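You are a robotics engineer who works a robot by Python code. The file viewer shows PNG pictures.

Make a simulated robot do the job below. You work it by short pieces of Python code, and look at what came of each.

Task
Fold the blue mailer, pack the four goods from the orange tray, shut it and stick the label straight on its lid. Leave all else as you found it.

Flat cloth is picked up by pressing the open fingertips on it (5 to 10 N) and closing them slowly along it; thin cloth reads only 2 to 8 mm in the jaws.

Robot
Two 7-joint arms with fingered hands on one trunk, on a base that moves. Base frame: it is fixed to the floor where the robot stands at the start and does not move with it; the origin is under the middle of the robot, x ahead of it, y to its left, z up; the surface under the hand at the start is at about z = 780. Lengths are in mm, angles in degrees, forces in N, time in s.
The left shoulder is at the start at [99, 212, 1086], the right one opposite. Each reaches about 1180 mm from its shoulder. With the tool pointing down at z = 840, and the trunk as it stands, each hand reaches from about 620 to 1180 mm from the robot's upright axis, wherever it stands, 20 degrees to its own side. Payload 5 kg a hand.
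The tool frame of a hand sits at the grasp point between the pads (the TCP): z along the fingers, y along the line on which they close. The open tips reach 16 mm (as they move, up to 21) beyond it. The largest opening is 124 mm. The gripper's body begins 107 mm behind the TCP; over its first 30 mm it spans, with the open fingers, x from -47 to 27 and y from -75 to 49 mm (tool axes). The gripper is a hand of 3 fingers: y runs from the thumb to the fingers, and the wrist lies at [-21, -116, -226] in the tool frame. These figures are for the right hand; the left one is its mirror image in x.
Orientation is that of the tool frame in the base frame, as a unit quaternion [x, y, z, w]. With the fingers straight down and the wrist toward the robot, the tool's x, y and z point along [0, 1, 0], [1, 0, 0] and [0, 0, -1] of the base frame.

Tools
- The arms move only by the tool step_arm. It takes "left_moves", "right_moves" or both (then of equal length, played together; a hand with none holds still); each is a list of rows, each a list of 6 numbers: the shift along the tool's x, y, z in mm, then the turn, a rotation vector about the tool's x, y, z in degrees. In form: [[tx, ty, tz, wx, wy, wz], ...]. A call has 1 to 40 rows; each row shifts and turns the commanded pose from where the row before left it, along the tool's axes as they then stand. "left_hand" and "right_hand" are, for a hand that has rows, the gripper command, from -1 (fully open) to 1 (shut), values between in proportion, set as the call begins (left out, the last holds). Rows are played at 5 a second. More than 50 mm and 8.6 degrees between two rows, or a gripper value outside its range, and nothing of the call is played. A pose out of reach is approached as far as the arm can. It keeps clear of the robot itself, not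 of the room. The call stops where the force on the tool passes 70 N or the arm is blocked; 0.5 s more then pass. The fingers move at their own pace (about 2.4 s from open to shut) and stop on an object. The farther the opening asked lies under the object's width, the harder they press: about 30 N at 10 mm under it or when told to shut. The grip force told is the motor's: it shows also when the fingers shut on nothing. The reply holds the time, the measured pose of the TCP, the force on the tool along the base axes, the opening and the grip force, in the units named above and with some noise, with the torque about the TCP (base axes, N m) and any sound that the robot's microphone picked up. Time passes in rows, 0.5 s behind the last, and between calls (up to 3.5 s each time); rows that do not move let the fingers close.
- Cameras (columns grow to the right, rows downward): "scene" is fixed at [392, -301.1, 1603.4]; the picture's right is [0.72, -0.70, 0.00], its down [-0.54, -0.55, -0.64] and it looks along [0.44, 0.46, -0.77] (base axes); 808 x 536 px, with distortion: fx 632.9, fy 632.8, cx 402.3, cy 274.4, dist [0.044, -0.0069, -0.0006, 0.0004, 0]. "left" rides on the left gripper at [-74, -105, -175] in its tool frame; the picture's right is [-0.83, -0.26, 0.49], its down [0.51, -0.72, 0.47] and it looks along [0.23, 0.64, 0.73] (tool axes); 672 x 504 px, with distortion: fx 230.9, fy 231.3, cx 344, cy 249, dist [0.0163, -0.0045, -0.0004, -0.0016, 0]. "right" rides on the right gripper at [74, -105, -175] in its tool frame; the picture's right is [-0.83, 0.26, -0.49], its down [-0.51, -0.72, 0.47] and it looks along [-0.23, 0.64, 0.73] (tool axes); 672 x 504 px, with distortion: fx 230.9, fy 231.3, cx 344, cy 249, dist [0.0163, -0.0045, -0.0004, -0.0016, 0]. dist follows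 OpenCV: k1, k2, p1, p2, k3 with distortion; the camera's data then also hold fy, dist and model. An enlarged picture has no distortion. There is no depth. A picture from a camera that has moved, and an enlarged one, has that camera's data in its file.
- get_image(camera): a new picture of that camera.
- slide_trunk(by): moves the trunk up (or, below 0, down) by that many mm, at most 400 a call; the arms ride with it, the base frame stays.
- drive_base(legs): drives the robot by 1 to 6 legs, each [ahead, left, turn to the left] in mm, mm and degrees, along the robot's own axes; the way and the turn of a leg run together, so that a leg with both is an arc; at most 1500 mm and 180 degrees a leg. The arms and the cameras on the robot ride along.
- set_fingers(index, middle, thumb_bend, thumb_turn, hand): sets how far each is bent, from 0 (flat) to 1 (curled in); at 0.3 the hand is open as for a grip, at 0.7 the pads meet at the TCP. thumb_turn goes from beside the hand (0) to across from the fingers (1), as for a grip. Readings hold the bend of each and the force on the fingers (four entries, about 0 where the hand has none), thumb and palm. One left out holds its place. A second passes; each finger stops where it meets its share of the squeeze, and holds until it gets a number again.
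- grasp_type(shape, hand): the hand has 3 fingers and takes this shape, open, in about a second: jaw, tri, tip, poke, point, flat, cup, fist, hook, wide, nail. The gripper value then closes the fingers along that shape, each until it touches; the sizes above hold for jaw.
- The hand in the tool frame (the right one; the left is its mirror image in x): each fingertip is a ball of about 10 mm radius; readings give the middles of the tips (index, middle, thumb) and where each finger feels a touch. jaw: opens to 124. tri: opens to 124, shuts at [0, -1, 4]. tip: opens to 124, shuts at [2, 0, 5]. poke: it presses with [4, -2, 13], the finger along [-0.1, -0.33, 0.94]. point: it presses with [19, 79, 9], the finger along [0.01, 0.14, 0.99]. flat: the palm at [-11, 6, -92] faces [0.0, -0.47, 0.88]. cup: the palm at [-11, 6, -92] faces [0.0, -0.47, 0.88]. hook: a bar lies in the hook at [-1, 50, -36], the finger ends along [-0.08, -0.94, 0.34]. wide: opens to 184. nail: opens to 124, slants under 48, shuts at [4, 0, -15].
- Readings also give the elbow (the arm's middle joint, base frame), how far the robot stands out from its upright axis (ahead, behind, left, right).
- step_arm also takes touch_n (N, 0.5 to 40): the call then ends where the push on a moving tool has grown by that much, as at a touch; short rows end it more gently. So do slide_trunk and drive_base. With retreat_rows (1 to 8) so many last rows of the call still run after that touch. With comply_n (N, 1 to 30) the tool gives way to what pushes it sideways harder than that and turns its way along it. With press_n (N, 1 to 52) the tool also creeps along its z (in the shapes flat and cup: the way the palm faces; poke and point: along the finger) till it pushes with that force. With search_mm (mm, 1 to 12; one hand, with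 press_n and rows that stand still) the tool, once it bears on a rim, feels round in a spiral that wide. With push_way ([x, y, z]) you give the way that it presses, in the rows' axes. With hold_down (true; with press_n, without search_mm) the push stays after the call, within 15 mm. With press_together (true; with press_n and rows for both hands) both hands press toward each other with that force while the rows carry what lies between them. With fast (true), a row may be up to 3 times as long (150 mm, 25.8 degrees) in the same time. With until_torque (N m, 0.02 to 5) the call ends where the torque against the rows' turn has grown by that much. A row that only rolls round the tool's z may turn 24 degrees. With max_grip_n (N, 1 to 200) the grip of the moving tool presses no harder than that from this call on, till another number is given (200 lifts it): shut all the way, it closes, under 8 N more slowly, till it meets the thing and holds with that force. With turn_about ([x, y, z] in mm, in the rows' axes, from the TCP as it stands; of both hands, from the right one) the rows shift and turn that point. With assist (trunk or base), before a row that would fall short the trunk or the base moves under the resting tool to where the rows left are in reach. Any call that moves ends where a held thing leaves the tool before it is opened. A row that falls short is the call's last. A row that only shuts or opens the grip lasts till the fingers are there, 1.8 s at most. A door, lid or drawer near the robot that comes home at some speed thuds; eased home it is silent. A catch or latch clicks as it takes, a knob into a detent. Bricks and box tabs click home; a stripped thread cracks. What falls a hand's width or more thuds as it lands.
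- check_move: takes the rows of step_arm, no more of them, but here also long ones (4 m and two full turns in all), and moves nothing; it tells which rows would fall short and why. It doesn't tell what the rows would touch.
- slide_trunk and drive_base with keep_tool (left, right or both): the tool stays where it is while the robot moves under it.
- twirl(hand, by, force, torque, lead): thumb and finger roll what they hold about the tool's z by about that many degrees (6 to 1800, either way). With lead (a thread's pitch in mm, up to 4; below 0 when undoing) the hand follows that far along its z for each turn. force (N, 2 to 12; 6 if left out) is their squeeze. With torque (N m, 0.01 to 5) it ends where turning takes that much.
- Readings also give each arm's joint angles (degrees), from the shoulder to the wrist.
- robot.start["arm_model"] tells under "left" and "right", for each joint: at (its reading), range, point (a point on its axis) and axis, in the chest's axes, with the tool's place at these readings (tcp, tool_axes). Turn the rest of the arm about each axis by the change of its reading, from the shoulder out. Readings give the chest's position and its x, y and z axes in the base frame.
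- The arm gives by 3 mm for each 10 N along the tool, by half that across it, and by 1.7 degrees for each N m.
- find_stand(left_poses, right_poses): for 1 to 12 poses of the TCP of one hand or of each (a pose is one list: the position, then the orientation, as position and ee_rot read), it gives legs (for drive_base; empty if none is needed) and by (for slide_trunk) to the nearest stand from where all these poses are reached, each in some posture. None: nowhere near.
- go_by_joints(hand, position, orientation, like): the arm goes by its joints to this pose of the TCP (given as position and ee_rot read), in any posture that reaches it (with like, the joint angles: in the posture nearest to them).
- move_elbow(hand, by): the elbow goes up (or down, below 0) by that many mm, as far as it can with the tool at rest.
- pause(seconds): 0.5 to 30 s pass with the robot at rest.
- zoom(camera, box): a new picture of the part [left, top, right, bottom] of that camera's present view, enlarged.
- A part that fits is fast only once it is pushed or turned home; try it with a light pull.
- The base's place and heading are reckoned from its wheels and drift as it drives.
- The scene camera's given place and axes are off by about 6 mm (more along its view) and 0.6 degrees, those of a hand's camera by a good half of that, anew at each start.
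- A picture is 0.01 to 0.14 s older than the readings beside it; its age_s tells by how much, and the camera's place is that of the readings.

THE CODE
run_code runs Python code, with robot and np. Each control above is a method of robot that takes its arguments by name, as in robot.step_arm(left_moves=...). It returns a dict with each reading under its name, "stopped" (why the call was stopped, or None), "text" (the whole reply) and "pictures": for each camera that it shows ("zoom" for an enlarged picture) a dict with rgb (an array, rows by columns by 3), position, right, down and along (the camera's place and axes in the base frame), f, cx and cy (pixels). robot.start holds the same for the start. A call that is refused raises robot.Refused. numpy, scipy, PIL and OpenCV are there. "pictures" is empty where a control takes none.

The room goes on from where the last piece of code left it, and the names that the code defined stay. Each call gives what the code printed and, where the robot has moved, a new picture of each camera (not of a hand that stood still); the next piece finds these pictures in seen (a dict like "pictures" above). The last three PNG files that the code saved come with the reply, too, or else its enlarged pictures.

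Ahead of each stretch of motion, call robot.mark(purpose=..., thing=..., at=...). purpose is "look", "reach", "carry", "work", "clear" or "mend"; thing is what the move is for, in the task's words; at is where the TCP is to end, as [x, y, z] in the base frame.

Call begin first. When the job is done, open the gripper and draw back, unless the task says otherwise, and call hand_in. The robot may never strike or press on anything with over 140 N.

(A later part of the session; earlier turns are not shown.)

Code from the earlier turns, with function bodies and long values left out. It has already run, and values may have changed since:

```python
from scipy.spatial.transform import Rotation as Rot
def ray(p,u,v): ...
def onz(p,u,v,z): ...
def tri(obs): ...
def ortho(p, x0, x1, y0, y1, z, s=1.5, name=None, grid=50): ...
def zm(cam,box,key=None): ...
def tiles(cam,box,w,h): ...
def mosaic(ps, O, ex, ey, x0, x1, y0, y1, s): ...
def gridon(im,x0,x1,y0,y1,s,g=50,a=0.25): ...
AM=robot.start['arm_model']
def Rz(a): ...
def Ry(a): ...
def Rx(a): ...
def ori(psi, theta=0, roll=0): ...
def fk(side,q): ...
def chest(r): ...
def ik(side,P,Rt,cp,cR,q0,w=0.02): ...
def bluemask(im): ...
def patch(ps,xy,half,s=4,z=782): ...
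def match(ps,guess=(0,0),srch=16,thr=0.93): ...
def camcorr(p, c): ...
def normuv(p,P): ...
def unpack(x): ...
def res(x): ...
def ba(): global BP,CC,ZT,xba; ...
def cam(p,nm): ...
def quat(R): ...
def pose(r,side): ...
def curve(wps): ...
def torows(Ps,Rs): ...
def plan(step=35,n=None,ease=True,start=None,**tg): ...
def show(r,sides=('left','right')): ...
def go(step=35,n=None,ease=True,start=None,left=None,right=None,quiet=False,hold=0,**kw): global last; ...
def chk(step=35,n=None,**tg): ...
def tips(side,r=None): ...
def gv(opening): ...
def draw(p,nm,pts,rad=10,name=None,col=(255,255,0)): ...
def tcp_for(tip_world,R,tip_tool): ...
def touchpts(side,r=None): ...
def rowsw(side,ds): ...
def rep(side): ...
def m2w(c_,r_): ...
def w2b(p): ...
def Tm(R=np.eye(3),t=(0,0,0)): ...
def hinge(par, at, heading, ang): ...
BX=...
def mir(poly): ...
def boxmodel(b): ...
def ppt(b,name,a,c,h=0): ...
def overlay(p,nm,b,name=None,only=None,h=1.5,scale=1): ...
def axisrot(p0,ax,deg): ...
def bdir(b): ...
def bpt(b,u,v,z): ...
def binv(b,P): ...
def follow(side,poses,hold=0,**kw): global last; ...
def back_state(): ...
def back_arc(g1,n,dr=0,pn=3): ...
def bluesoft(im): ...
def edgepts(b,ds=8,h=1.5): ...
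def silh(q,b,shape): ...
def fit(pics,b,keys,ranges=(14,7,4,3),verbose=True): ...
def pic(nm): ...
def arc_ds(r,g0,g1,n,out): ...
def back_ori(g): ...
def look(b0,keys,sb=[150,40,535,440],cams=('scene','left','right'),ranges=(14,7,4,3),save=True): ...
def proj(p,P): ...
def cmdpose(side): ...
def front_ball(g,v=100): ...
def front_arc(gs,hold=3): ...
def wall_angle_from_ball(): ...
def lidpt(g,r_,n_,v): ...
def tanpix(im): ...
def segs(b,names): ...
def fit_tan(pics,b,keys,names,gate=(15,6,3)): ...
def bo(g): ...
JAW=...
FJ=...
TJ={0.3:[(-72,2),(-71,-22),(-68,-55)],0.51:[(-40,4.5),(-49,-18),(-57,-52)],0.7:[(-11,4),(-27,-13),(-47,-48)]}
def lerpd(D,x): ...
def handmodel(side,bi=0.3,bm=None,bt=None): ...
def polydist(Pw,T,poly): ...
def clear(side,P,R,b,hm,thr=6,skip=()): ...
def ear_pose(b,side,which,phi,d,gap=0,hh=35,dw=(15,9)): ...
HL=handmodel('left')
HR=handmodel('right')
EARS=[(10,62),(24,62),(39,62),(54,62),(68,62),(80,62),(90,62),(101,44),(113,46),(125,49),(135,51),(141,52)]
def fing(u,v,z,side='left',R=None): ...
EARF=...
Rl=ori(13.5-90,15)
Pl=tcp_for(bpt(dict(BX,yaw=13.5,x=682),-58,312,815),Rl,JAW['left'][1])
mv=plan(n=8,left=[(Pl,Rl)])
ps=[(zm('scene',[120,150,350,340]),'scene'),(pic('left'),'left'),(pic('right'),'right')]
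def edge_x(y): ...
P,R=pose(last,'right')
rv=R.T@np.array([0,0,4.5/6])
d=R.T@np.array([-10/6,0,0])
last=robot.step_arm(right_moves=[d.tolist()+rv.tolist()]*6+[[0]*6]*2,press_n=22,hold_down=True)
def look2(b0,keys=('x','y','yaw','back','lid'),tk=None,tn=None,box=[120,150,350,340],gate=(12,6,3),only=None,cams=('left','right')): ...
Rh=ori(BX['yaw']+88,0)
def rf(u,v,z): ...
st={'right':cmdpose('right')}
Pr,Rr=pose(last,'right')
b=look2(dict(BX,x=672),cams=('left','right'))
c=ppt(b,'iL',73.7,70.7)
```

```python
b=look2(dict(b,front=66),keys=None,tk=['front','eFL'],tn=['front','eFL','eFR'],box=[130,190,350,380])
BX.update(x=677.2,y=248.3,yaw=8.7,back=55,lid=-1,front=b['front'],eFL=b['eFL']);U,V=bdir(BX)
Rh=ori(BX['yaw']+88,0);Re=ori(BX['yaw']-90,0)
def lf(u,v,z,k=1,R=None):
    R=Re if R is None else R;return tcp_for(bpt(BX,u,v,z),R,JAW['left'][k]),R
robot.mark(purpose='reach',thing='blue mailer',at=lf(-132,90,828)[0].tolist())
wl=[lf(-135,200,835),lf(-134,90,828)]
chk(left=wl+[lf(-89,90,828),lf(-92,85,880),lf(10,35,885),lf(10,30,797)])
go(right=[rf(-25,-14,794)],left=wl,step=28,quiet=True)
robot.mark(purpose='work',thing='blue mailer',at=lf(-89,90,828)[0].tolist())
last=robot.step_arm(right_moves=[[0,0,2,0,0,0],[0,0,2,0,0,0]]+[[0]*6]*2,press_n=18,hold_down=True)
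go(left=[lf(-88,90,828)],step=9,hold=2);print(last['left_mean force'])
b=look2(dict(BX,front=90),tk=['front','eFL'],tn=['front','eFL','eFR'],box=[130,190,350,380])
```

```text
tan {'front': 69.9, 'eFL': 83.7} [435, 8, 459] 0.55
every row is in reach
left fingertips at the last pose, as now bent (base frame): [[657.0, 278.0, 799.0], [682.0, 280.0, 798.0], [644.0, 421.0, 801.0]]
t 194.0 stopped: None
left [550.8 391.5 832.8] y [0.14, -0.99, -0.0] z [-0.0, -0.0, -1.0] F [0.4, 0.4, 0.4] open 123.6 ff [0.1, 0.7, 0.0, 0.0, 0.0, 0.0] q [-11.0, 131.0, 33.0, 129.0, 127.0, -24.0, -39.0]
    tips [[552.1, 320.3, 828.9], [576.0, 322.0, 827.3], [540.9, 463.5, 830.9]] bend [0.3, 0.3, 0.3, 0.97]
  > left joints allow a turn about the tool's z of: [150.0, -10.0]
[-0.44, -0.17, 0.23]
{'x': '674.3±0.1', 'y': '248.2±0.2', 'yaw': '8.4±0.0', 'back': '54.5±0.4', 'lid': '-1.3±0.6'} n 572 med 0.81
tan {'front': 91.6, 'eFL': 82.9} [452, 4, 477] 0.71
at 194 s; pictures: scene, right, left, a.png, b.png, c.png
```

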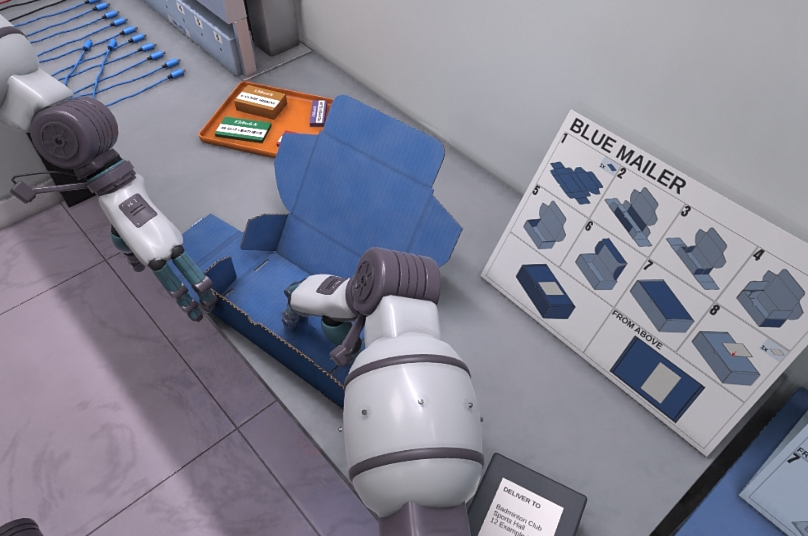

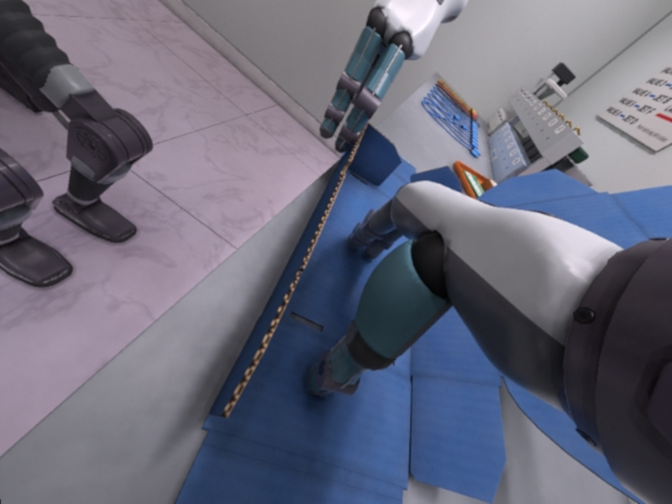

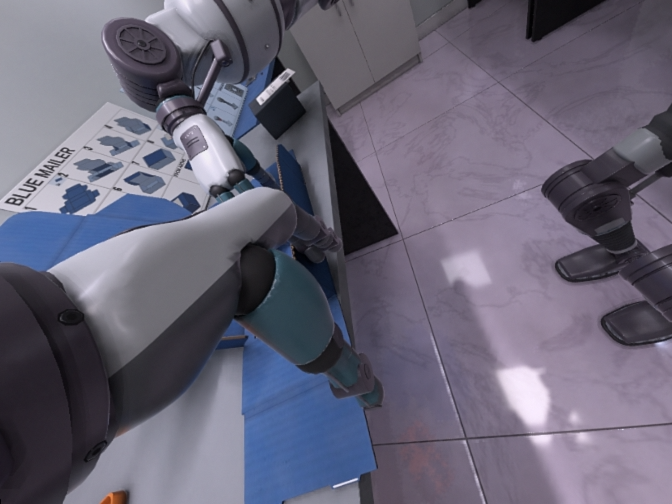

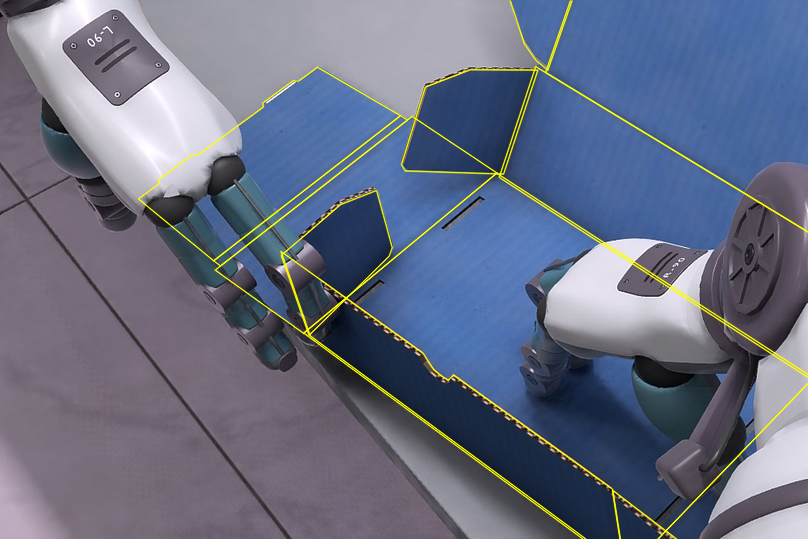

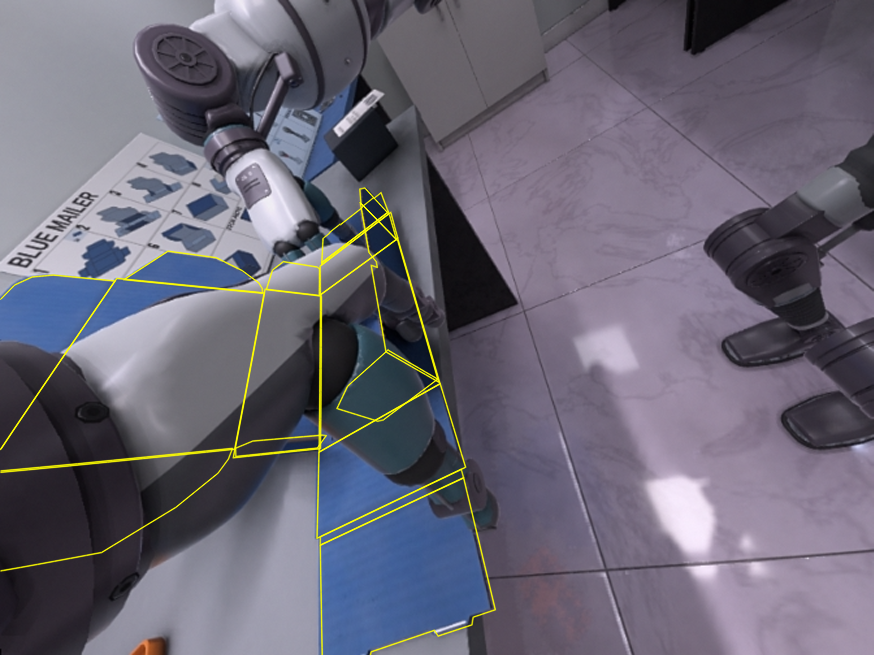

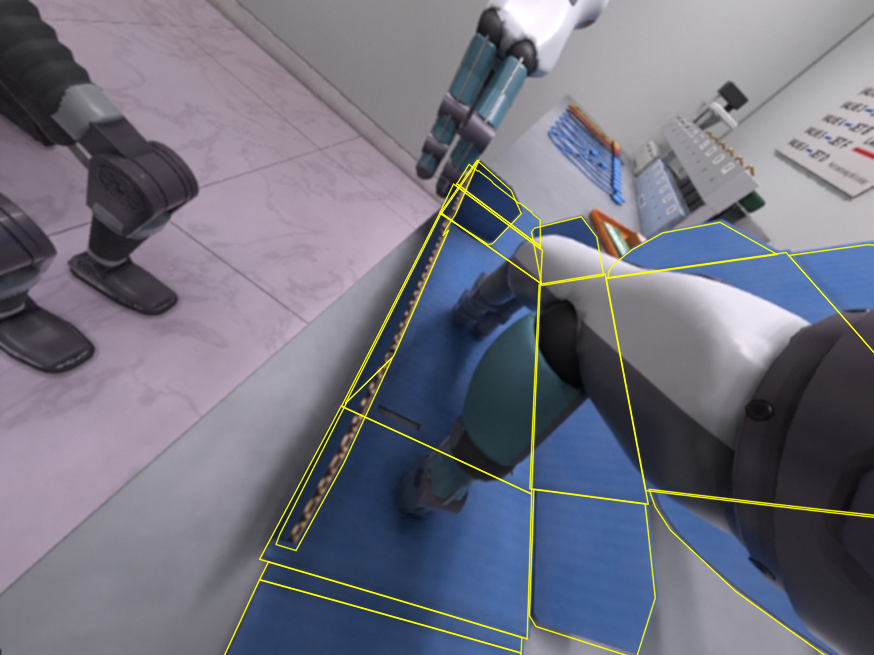

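```python
import inspect
from PIL import Image
b=look2(b,keys=('x','y','yaw','back','lid'),box=[100,130,380,350])
print(b)
Image.fromarray(pic('scene')['rgb']).save('d.png')
print(tips('left'),tips('right'))
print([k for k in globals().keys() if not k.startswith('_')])
```

```text
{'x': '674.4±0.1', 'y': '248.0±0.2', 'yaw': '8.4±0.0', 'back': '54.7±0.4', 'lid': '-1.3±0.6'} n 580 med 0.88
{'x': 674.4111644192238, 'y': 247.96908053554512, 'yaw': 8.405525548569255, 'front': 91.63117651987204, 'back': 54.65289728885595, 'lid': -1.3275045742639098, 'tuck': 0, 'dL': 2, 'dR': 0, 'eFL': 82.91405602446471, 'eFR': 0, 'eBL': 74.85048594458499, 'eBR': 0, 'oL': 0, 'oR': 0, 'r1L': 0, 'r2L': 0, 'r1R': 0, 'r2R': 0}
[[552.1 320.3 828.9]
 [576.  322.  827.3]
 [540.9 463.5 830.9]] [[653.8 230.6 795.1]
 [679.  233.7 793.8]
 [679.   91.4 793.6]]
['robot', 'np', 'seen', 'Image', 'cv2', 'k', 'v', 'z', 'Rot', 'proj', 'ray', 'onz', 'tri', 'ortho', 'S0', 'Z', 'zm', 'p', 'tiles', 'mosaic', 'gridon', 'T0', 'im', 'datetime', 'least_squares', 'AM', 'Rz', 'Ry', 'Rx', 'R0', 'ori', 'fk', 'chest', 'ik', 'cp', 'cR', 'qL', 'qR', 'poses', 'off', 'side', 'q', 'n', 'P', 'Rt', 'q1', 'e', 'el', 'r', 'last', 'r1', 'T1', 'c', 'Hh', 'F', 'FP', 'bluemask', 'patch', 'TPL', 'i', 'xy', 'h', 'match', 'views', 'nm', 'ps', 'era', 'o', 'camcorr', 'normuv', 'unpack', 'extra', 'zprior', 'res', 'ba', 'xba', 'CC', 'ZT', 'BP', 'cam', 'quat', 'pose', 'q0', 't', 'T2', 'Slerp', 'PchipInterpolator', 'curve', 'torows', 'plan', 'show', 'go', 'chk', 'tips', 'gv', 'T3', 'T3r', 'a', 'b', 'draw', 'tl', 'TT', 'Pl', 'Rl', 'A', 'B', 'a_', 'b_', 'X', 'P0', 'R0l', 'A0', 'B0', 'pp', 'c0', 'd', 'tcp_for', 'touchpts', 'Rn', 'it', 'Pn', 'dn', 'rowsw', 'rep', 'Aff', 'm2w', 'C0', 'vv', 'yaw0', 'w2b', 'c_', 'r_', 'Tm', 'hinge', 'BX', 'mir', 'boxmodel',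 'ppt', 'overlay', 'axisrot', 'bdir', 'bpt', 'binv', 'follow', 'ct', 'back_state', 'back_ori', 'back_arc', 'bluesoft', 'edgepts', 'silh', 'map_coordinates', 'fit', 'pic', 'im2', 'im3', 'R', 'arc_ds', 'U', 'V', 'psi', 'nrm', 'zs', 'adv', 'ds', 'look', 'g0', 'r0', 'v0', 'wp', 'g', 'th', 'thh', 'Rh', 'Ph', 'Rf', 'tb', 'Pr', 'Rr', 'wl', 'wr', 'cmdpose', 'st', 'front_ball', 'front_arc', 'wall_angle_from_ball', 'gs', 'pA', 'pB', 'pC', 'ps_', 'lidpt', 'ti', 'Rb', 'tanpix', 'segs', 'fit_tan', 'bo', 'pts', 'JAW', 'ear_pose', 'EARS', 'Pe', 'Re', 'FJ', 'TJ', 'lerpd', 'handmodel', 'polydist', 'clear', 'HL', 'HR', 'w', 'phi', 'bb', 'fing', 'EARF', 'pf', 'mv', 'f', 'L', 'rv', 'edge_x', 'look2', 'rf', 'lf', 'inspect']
at 198 s; pictures: b.png, c.png, d.png
```

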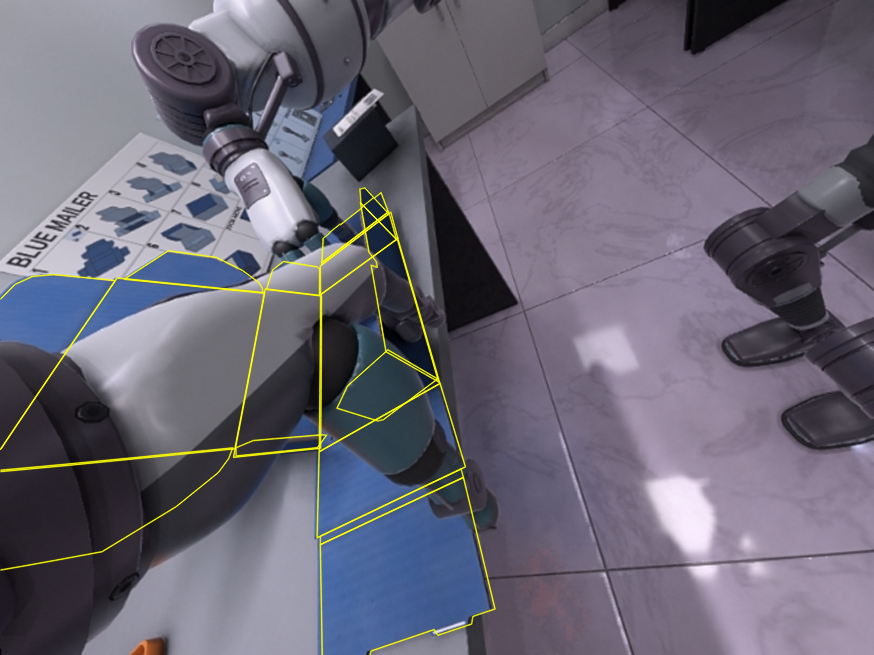

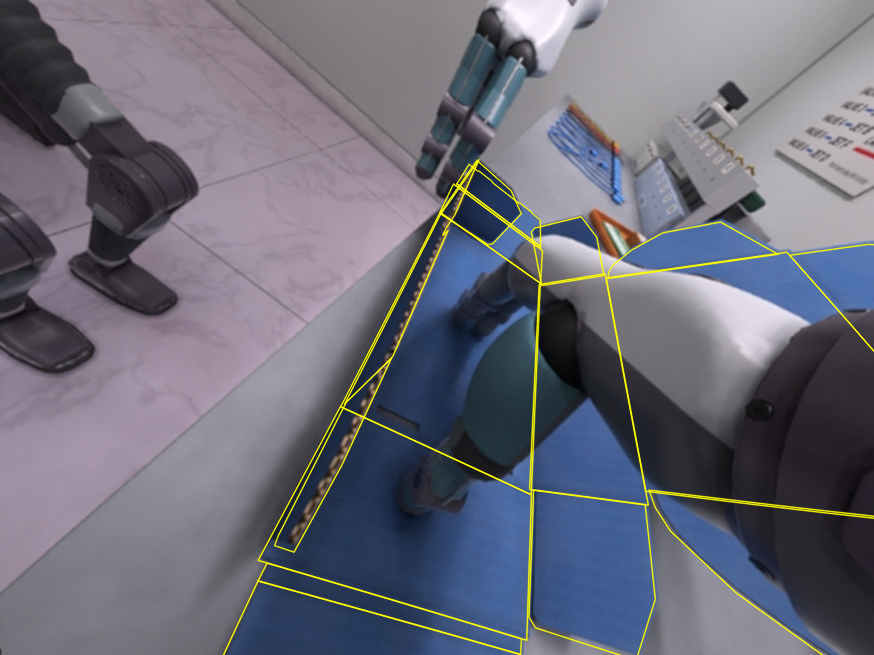

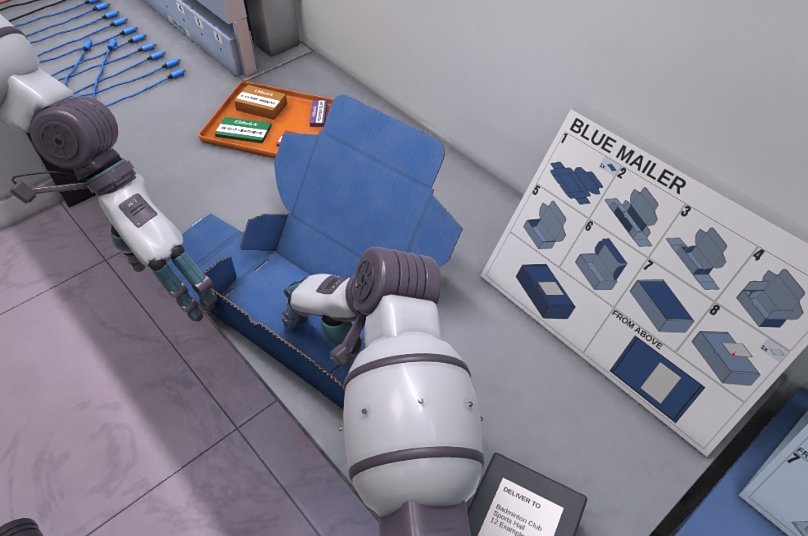

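```python
BX.update(x=b['x'],y=b['y'],yaw=b['yaw'],back=b['back'],front=83,lid=-1,eFL=83,eBL=75)
U,V=bdir(BX)
print(EARS,EARF)
print(JAW)
print(FJ,TJ)
print(np.round(Re,3),np.round(Rh,3))
print([np.round(binv(BX,t),1) for t in tips('left')],[np.round(binv(BX,t),1) for t in tips('right')])
```

```text
[(10, 62), (24, 62), (39, 62), (54, 62), (68, 62), (80, 62), (90, 62), (101, 44), (113, 46), (125, 49), (135, 51), (141, 52)] [(0, 63), (12, 62), (26, 62), (40, 62), (54, 62), (68, 62), (80, 62), (90, 62), (101, 44), (113, 46), (125, 49), (137, 51), (147, 53), (155, 54)]
{'left': array([[ -8.7,  71.1,   4.6],
       [ 15.4,  70.7,   4.9],
       [ -0.3, -71.7,   2.3]]), 'right': array([[  9.4,  70.5,   3.9],
       [-16.1,  72.1,   5.3],
       [ -0.8, -72.3,   1.7]])}
{0.0: [(131, -24), (111, -35), (84, -50)], 0.3: [(71, 4.6), (61, -16), (51, -45)], 0.51: [(39, 5), (50, -15), (52, -45)], 0.7: [(10, 5), (30, -7), (46, -35)], 1.0: [(-4, -60), (6, -40), (34, -30)]} {0.3: [(-72, 2), (-71, -22), (-68, -55)], 0.51: [(-40, 4.5), (-49, -18), (-57, -52)], 0.7: [(-11, 4), (-27, -13), (-47, -48)]}
[[ 1.   0.2  0. ]
 [ 0.2 -1.   0. ]
 [ 0.   0.  -1. ]] [[-1.  -0.1  0. ]
 [-0.1  1.   0. ]
 [ 0.   0.  -1. ]]
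[array([-110.4,   89.4,  828.9]), array([-86.5,  87.6, 827.3]), array([-100.6,  232.8,  830.9])] [array([-22.9, -14.2, 795.1]), array([  2.4, -14.8, 793.8]), array([ -18.3, -155.6,  793.6])]
at 198 s; pictures: none, as the robot has not moved
```

```python
Re=ori(BX['yaw']-90,0);Rh=ori(BX['yaw']+90,0)
wl=[lf(-91,85,878),lf(0,40,886),lf(8,32,802)]
wr=[rf(-10,-60,835),rf(40,-200,830),rf(110,-222,815),rf(131,-190,810)]
st={'right':cmdpose('right')}
for s,w,hm in (('left',wl,HL),('right',wr,HR)):
    f,L=curve([st.get(s) or pose(last,s)]+w);Ps,Rs=f(np.linspace(0,1,21))
    for P,R in zip(Ps,Rs): print(s,np.round(binv(BX,P+R@JAW[s][0])),clear(s,P,R,BX,hm,thr=7))
for phi,d in EARS+[(146,53)]:
    P,R,bb=ear_pose(BX,'right','B',phi,d,hh=32)
    print(phi,np.round(binv(BX,P+R@JAW['right'][0])),round(bb['back']),clear('right',P,R,bb,HR,thr=5))
print(robot.check_move(**plan(35,None,True,st,left=wl,right=wr))['text'])
```

```text
left [-110.   89.  828.] {'front': ('middle0', -11.0), 'eFL': ('middle1', 6.2)}
left [-113.   89.  844.] {'front': ('middle0', -9.1)}
left [-114.   88.  859.] {'front': ('middletip', -5.6)}
left [-115.   87.  871.] {'front': ('middletip', 5.8)}
left [-115.   85.  878.] {}
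left [-113.   83.  880.] {}
left [-106.   78.  881.] {}
left [-95.  73. 883.] {}
left [-81.  66. 884.] {}
left [-65.  59. 885.] {}
left [-50.  52. 885.] {}
left [-37.  46. 886.] {}
left [-28.  42. 886.] {}
left [-24.  39. 886.] {}
left [-22.  38. 883.] {}
left [-20.  36. 876.] {}
left [-19.  35. 865.] {}
left [-18.  33. 852.] {}
left [-17.  32. 837.] {}
left [-16.  32. 820.] {}
left [-16.  32. 802.] {}
right [-21. -14. 784.] {'base': ('indextip', -9.4), 'oR': ('thumbtip', -10.0), 'table': ('thumbtip', -7.9)}
right [-19. -23. 801.] {'oR': ('thumbtip', 6.6)}
right [-17. -33. 816.] {}
right [-14. -45. 829.] {}
right [-11. -57. 835.] {}
right [ -7. -70. 835.] {}
right [ -3. -86. 835.] {}
right [   0. -104.  834.] {}
right [   5. -124.  834.] {}
right [   9. -143.  834.] {}
right [  15. -161.  833.] {}
right [  21. -177.  832.] {}
right [  29. -190.  831.] {}
right [  38. -199.  830.] {}
right [  50. -205.  828.] {}
right [  67. -211.  825.] {}
right [  86. -216.  821.] {}
right [ 102. -220.  817.] {}
right [ 113. -221.  814.] {}
right [ 123. -210.  812.] {}
right [ 131. -190.  810.] {}
10 [  89. -184.  811.] 69 {'eBR': ('index1', -6.0)}
24 [  75. -182.  817.] 68 {'eBR': ('index0', -3.2)}
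39 [  62. -176.  823.] 66 {'eBR': ('index0', -0.7)}
54 [  52. -167.  830.] 63 {'eBR': ('indextip', 0.1)}
68 [  46. -155.  836.] 60 {'eBR': ('indextip', -0.1)}
80 [  44. -143.  840.] 57 {'eBR': ('indextip', -0.3)}
90 [  45. -132.  843.] 55 {'eBR': ('indextip', -0.5)}
101 [  35. -125.  836.] 52 {'eBR': ('middletip', 1.3)}
113 [  36. -115.  838.] 50 {'eBR': ('middletip', 1.4)}
125 [  39. -104.  838.] 47 {'eBR': ('middletip', 1.5)}
135 [ 42. -94. 837.] 46 {'eBR': ('middletip', 1.5)}
141 [ 45. -89. 835.] 45 {'eBR': ('middletip', 1.5)}
146 [ 47. -85. 833.] 44 {'eBR': ('middletip', 1.4)}
every row is in reach
left fingertips at the last pose, as now bent (base frame): [[654.0, 278.0, 802.0], [677.0, 281.0, 801.0], [641.0, 422.0, 805.0]]
right fingertips at the last pose, as now bent (base frame): [[832.0, 81.0, 811.0], [857.0, 85.0, 810.0], [862.0, -57.0, 817.0]]
at 201 s; pictures: scene
```

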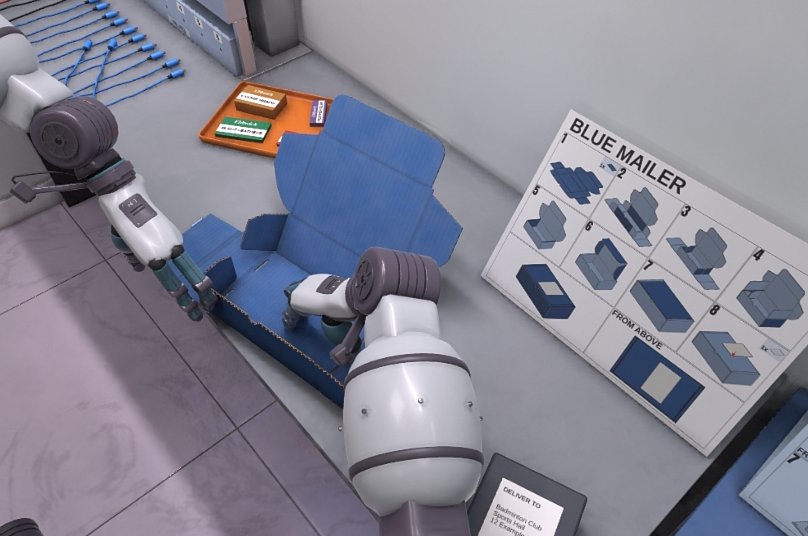

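```python
wl=[lf(-97,87,850),lf(-92,82,880),lf(0,40,886),lf(8,32,800)]
robot.mark(purpose='reach',thing='blue mailer: base (left) and right back ear (right)',at=wr[-1][0].round().tolist())
go(left=wl,right=wr,start=st,step=30,left_hand=-1,right_hand=-1)
robot.mark(purpose='work',thing='blue mailer: hold the base down',at=lf(8,32,793)[0].round().tolist())
last=robot.step_arm(left_moves=[[0]*6]*5,press_n=20,hold_down=True);rep('left')
b=look2(dict(BX),keys=('x','y','yaw','back','lid'),tk=('front',),box=[100,130,380,350]);print(b)
print([np.round(binv(b,t),1) for t in tips('left')],[np.round(binv(b,t),1) for t in tips('right')])
```

```text
t 204.2 stopped: None
left [654.  351.5 804. ] y [0.15, -0.99, -0.01] z [-0.0, 0.01, -1.0] F [-0.4, 0.2, 0.3] open 123.6 ff [0.1, 0.0, 0.0, 0.1, 0.0, 0.1] q [-27.0, 137.0, 47.0, 114.0, 126.0, -29.0, -39.0]
    tips [[656.2, 280.3, 799.4], [681.5, 283.1, 798.6], [643.2, 423.4, 802.8]] bend [0.3, 0.3, 0.3, 0.97]
right [854.   11.2 816. ] y [-0.15, 0.99, -0.03] z [-0.01, -0.03, -1.0] F [0.4, 0.7, -0.5] open 120.1 ff [0.1, 0.0, 0.0, 0.0, 0.0, 0.1] q [109.0, 40.0, -62.0, 66.0, 106.0, -90.0, -74.0]
    tips [[834.1, 80.3, 810.4], [857.9, 83.2, 808.7], [864.9, -60.9, 815.6]] bend [0.3, 0.3, 0.2, 0.96]
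  > left joints allow a turn about the tool's z of: [80.0, -10.0]
  > right joints allow a turn about the tool's z of: [240.0, -100.0]
t 205.6 stopped: None
left [653.8 351.3 796.2] y [0.16, -0.99, 0.02] z [0.01, -0.02, -1.0] F [-1.3, 4.0, 18.5] open 116.1 ff [0.1, 16.7, 0.1, 0.1, 1.7, 0.0] q [-28.0, 136.0, 48.0, 114.0, 125.0, -27.0, -40.0]
    tips [[656.4, 280.0, 794.0], [679.8, 283.1, 794.0], [641.6, 424.2, 791.8]] bend [0.3, 0.3, 0.34, 0.97]
  > left joints allow a turn about the tool's z of: [80.0, -10.0]
touch tool [None, [11.4, 74.6, 15.0], [-0.1, -73.7, 11.3]] world [[677.1, 279.1, 783.1], [642.1, 423.8, 783.1]] mean [-0.66, 1.89, 11.24] tips [[-8.8, 70.7, 3.9], [14.8, 71.4, 4.1], [-0.4, -74.0, 2.6]]
{'x': '674.4±0.1', 'y': '247.6±0.2', 'yaw': '8.4±0.0', 'back': '55.1±0.3', 'lid': '-1.5±0.4'} n 616 med 0.81
tan {'front': 83.7} [383, 275, 0] 0.67
{'x': 674.4008802116928, 'y': 247.61288540086002, 'yaw': 8.355105806630466, 'front': 83.67832461862086, 'back': 55.08624616982338, 'lid': -1.4775117468141392, 'tuck': 0, 'dL': 2, 'dR': 0, 'eFL': 83, 'eFR': 0, 'eBL': 75, 'eBR': 0, 'oL': 0, 'oR': 0, 'r1L': 0, 'r2L': 0, 'r1R': 0, 'r2R': 0}
[array([-13.1,  34.7, 794. ]), array([ 10.5,  34.3, 794. ]), array([ -6.7, 179.5, 791.8])] [array([ 132.4, -187.4,  812.6]), array([ 156.4, -188. ,  810.9]), array([ 141.6, -330.6,  817.9])]
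at 206 s; pictures: scene, right, left, a.png, b.png, c.png
```

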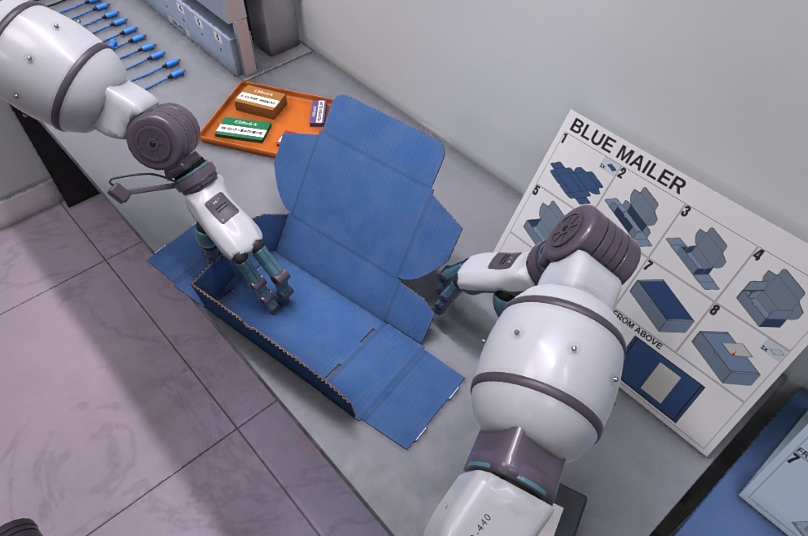

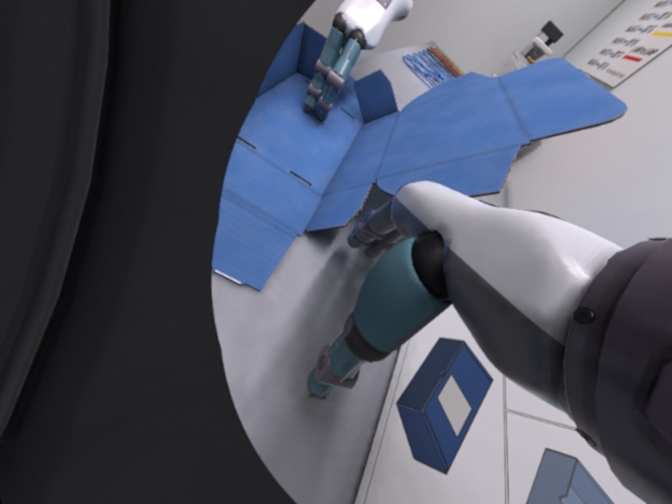

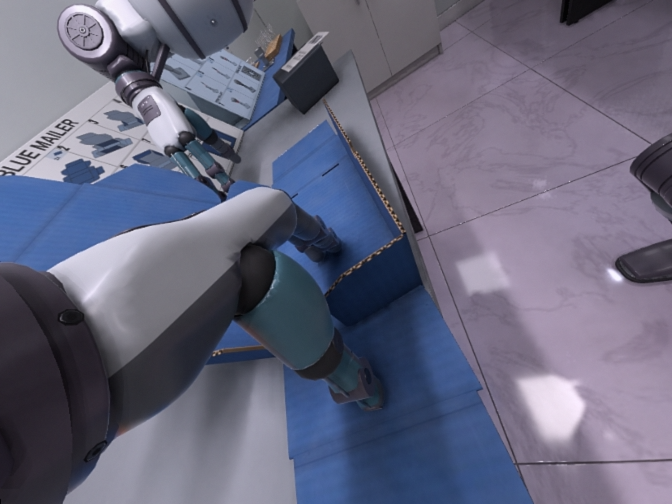

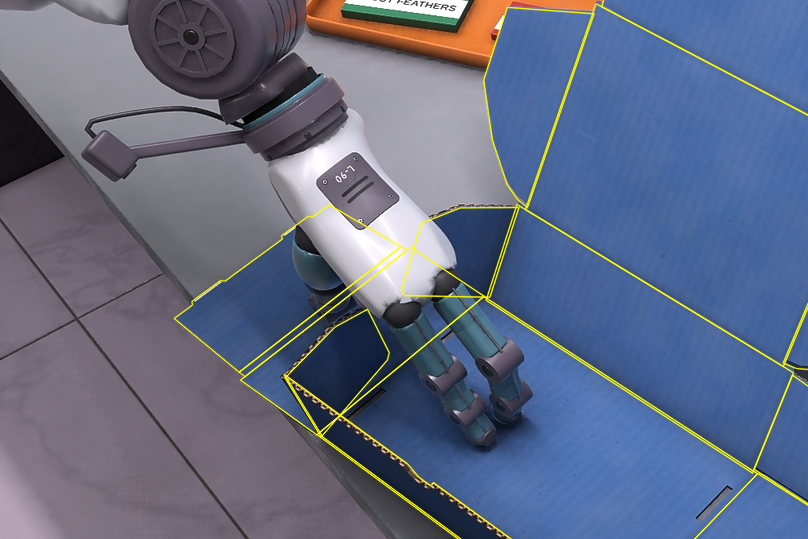

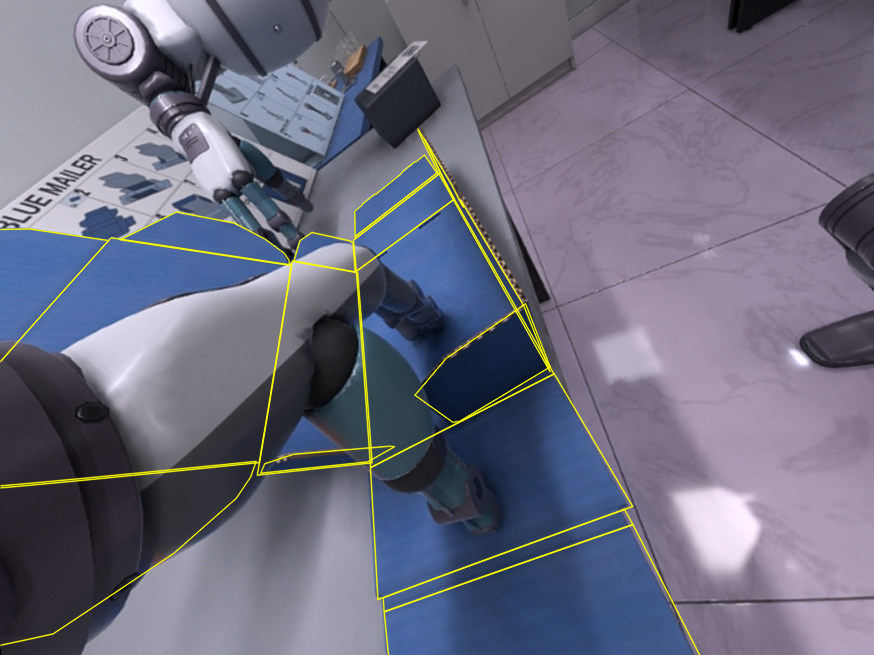

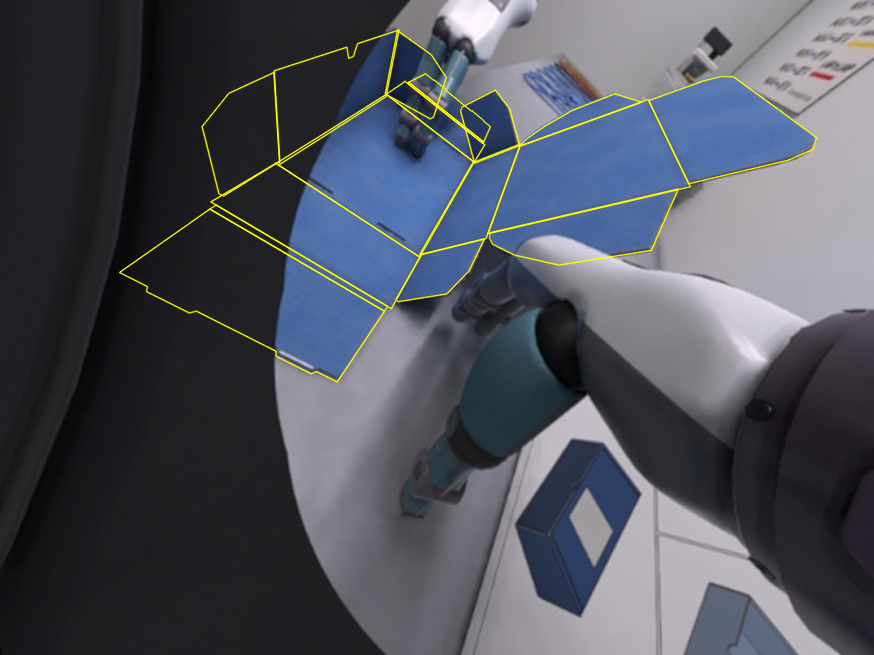

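```python
BX.update(x=b['x'],y=b['y'],yaw=b['yaw'],back=b['back'],front=b['front'])
print(AM['left']['range'])
ps=[ear_pose(BX,'right','B',phi,d,hh=32)[:2] for phi,d in EARS+[(147,53)]]
ps=[rf(115,-185,810),rf(101,-184,810)]+ps
robot.mark(purpose='work',thing='blue mailer: fold the right back ear in',at=ps[-1][0].round().tolist())
last=follow('right',ps,hold=3,touch_n=6);rep('right')
bb=ear_pose(BX,'right','B',147,53,hh=32)[2]
b=look2(bb,keys=('x','y','yaw','back','lid'),tk=('eBR',),box=[220,200,460,400]);print(b)
print([np.round(binv(b,t),1) for t in tips('right')])
```

```text
[[-66.0, 170.0], [-23.0, 147.0], [-147.0, 147.0], [2.0, 144.0], [-164.0, 164.0], [-115.0, 115.0], [-172.0, 172.0]]
t 214.8 stopped: None
right [751.4 102.6 835.7] y [-0.15, 0.99, 0.0] z [-0.0, 0.0, -1.0] F [-1.0, -0.4, 0.2] open 117.6 ff [0.0, 0.6, 0.1, 0.0, 0.0, 0.0] q [105.0, 46.0, -62.0, 91.0, 107.0, -82.0, -57.0]
    tips [[733.0, 169.1, 831.1], [756.9, 176.9, 831.4], [761.6, 31.4, 833.8]] bend [0.31, 0.29, 0.34, 0.97]
  > right joints allow a turn about the tool's z of: [210.0, -120.0]
touch tool [None, [-21.6, 76.1, 16.2], None] world [[761.7, 181.1, 819.7]] mean [-0.39, -0.57, 0.17] tips [[8.5, 68.5, 4.7], [-16.3, 72.7, 4.4], [0.3, -71.9, 1.8]]
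{'x': '674.5±0.1', 'y': '246.9±0.3', 'yaw': '8.5±0.0', 'back': '54.8±0.4', 'lid': '-0.7±0.6'} n 573 med 1.03
tan {'eBR': 147.0} [0, 0, 0] 0.0
{'x': 674.520140983336, 'y': 246.87488806880714, 'yaw': 8.458961950094814, 'front': 83.67832461862086, 'back': 54.829537325188824, 'lid': -0.7080028669074906, 'tuck': 0, 'dL': 2, 'dR': 0, 'eFL': 83, 'eFR': 0, 'eBL': 75, 'eBR': 147.0, 'oL': 0, 'oR': 0, 'r1L': 0, 'r2L': 0, 'r1R': 0, 'r2R': 0}
[array([ 46.4, -85.5, 831.1]), array([ 71.2, -81.3, 831.4]), array([  54.4, -225.9,  833.8])]
at 215 s; pictures: scene, right, left, a.png, b.png, c.png
```

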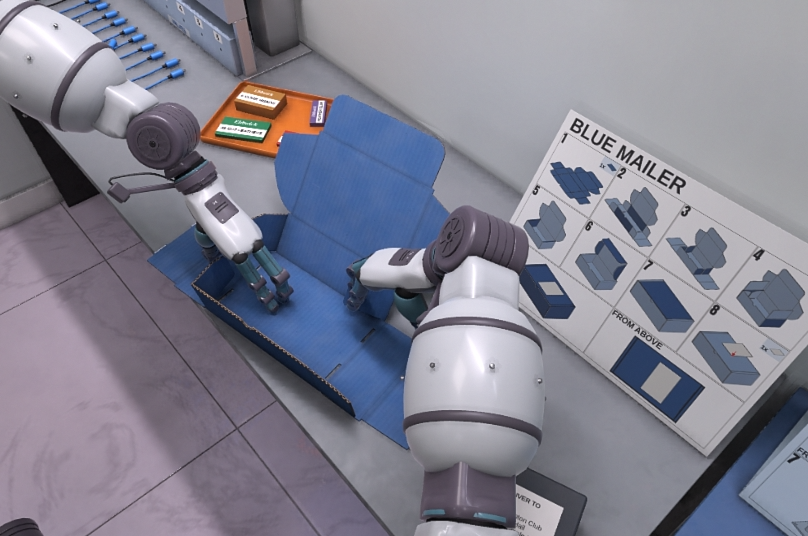

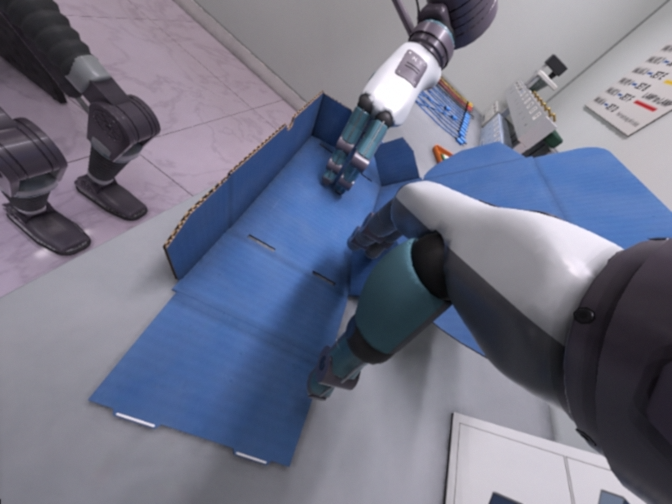

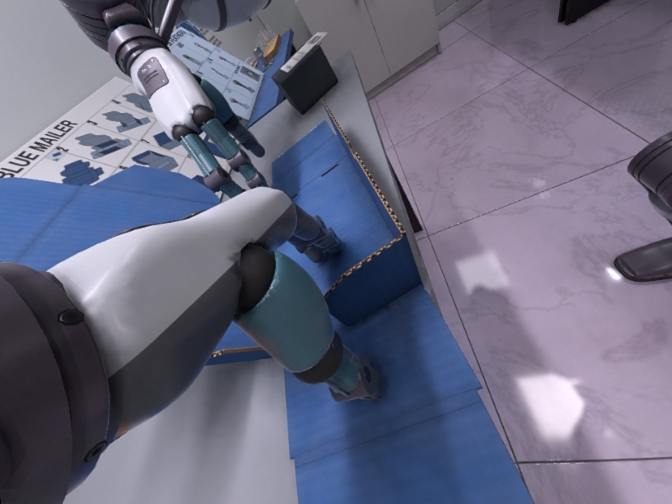

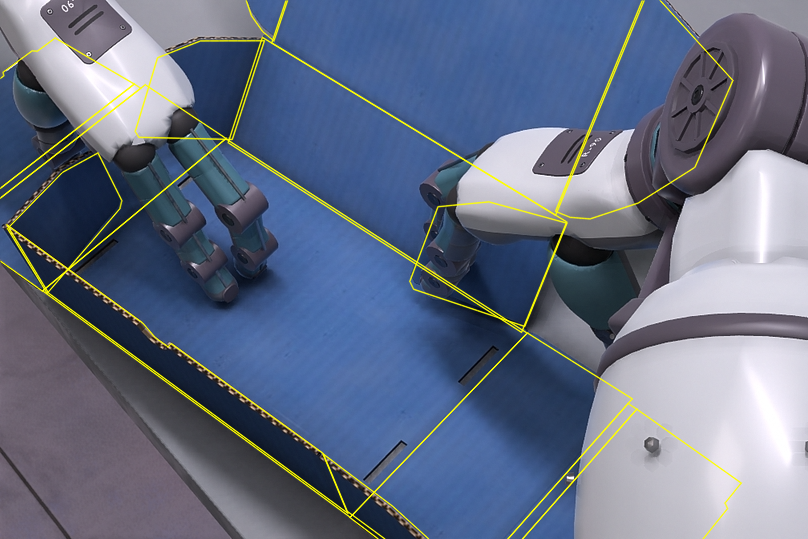

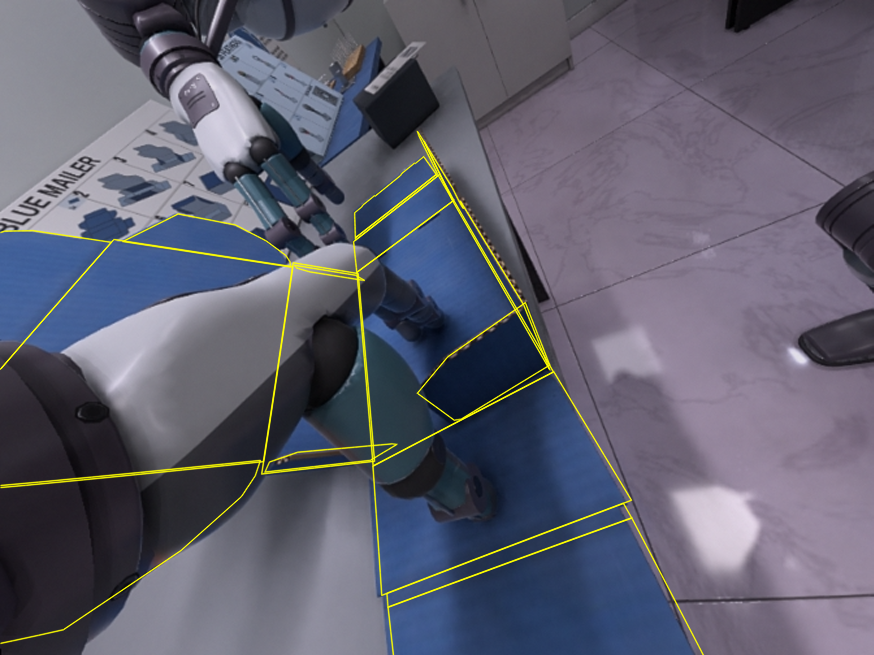

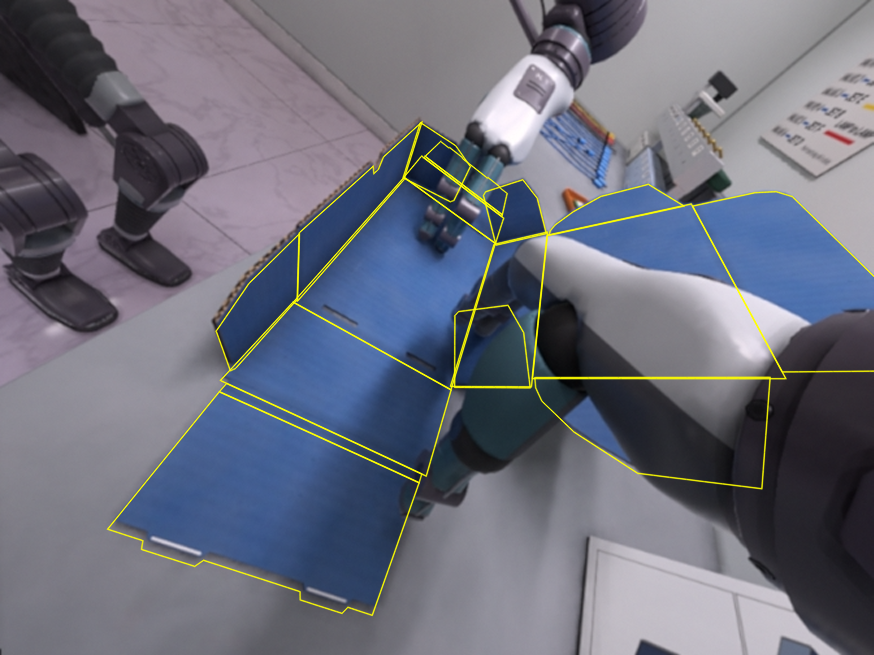

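```python
BX.update(x=674.4,y=247.6,yaw=8.4,back=55,eBR=78)
U,V=bdir(BX)
SH={'right':np.array([[8,11.5,5],[-16,11.5,5],[0,-11.5,4.]]),'left':np.array([[-8,11.5,5],[16,11.5,5],[0,-11.5,4.]])}
def wallrot(b,P,R,dw):
    H=bpt(b,76.8,0,781.5);Q=Rot.from_rotvec(-bdir(b)[1]*np.radians(dw)).as_matrix()
    return H+Q@(P-H),Q@R
PHI=112;WF=87.5
for roll in (16,-16):
    Rf_=ori(BX['yaw']+180-PHI,0,roll);print(roll,Rf_[:,2].round(2))
bf=dict(BX,back=WF,eBR=PHI)
roll=16 if ori(BX['yaw']+180-PHI,0,16)[0,2]>0 else -16
T,poly=boxmodel(bf)['eBR'];n=T[:3,2];print('n',n.round(3))
Rf_=ori(BX['yaw']+180-PHI,0,roll)
ax=np.cross(Rf_[:,1],n);Rf_=Rot.from_rotvec(ax).as_matrix()@Rf_
Pf=ppt(bf,'eBR',49,12,0)
zi=min((Pf+Rf_@t)[2] for t in SH['right']);Pf=Pf+T[:3,1]*(793-zi)/T[2,1]
Ti=np.linalg.inv(T)
print('ear coords',[(Ti@np.r_[Pf+Rf_@t,1])[:3].round(1) for t in SH['right']],[binv(BX,Pf+Rf_@t).round(1) for t in SH['right']])
HRs=handmodel('right',0.69)
print('final',Pf.round(1),clear('right',Pf,Rf_,bf,HRs,thr=15))
Pi,Ri=wallrot(BX,Pf,Rf_,55-WF)
print('init',Pi.round(1),Ri[:,2].round(2),[binv(BX,Pi+Ri@t).round(1) for t in SH['right']])
for bd,ph in ((0.3,78),(0.4,78),(0.51,82),(0.69,112)): print(bd,clear('right',Pi,Ri,dict(BX,eBR=ph),handmodel('right',bd),thr=12))
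w1=rf(8,-70,831)
ps=[w1,(Pi-U*12+[0,0,4],Ri),(Pi,Ri)]
chk(right=ps+[wallrot(BX,Pf,Rf_,-16),(Pf,Rf_)])
cp,cR=chest(last);q=np.array(last['right_joint angles'])
for P,R in ps+[(Pf,Rf_)]:
    q,e,el=ik('right',P,R,cp,cR,q);print(q.round(),round(e,1),el.round())
```

```text
16 [-0.3  0.1 -1. ]
-16 [ 0.3 -0.1 -1. ]
n [ 0.2  1.  -0. ]
ear coords [array([55. ,  9.5, 11.5]), array([32.2, 17. , 11.5]), array([ 47.7,  12.9, -11.5])] [array([ 30.5, -89.5, 793. ]), array([ 52. , -98.1, 799.6]), array([  28.8, -113.6,  796.5])]
final [721.2 150.9 800.2] {'base': ('indextip', -0.2), 'back': ('middle0', 9.9), 'eBR': ('middletip', 0.0), 'oR': ('thumbtip', 6.5), 'table': ('indextip', 2.8)}
init [738.  153.4 821.3] [-0.3 -0.2 -0.9] [array([ 44. , -89.5, 816. ]), array([ 65.6, -98.1, 810.1]), array([  44.4, -113.6,  820. ])]
0.3 {'base': ('middletip', 6.3), 'back': ('middletip', -7.6), 'table': ('middletip', 7.9)}
0.4 {'base': ('middletip', 8.0), 'back': ('middletip', -1.9), 'eBR': ('thumb1', 5.3), 'table': ('middletip', 10.9)}
0.51 {'base': ('middletip', 11.4), 'back': ('middletip', 4.3), 'eBR': ('thumbtip', -0.7)}
0.69 {'back': ('middle0', 9.9), 'eBR': ('middletip', 0.0)}
every row is in reach
right fingertips at the last pose, as now bent (base frame): [[731.0, 218.0, 791.0], [754.0, 216.0, 798.0], [705.0, 81.0, 799.0]]
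[109.  50. -69.  98. 110. -76. -55.] 0.0 [ 416. -285. 1000.]
[117.  42. -80.  91. 107. -79. -27.] 0.0 [ 471. -233. 1031.]
[116.  41. -80.  89. 107. -79. -28.] 0.0 [ 477. -225. 1029.]
[101.  53. -67. 114.  77. -59. -24.] 0.0 [ 390. -299.  968.]
at 217 s; pictures: scene
```

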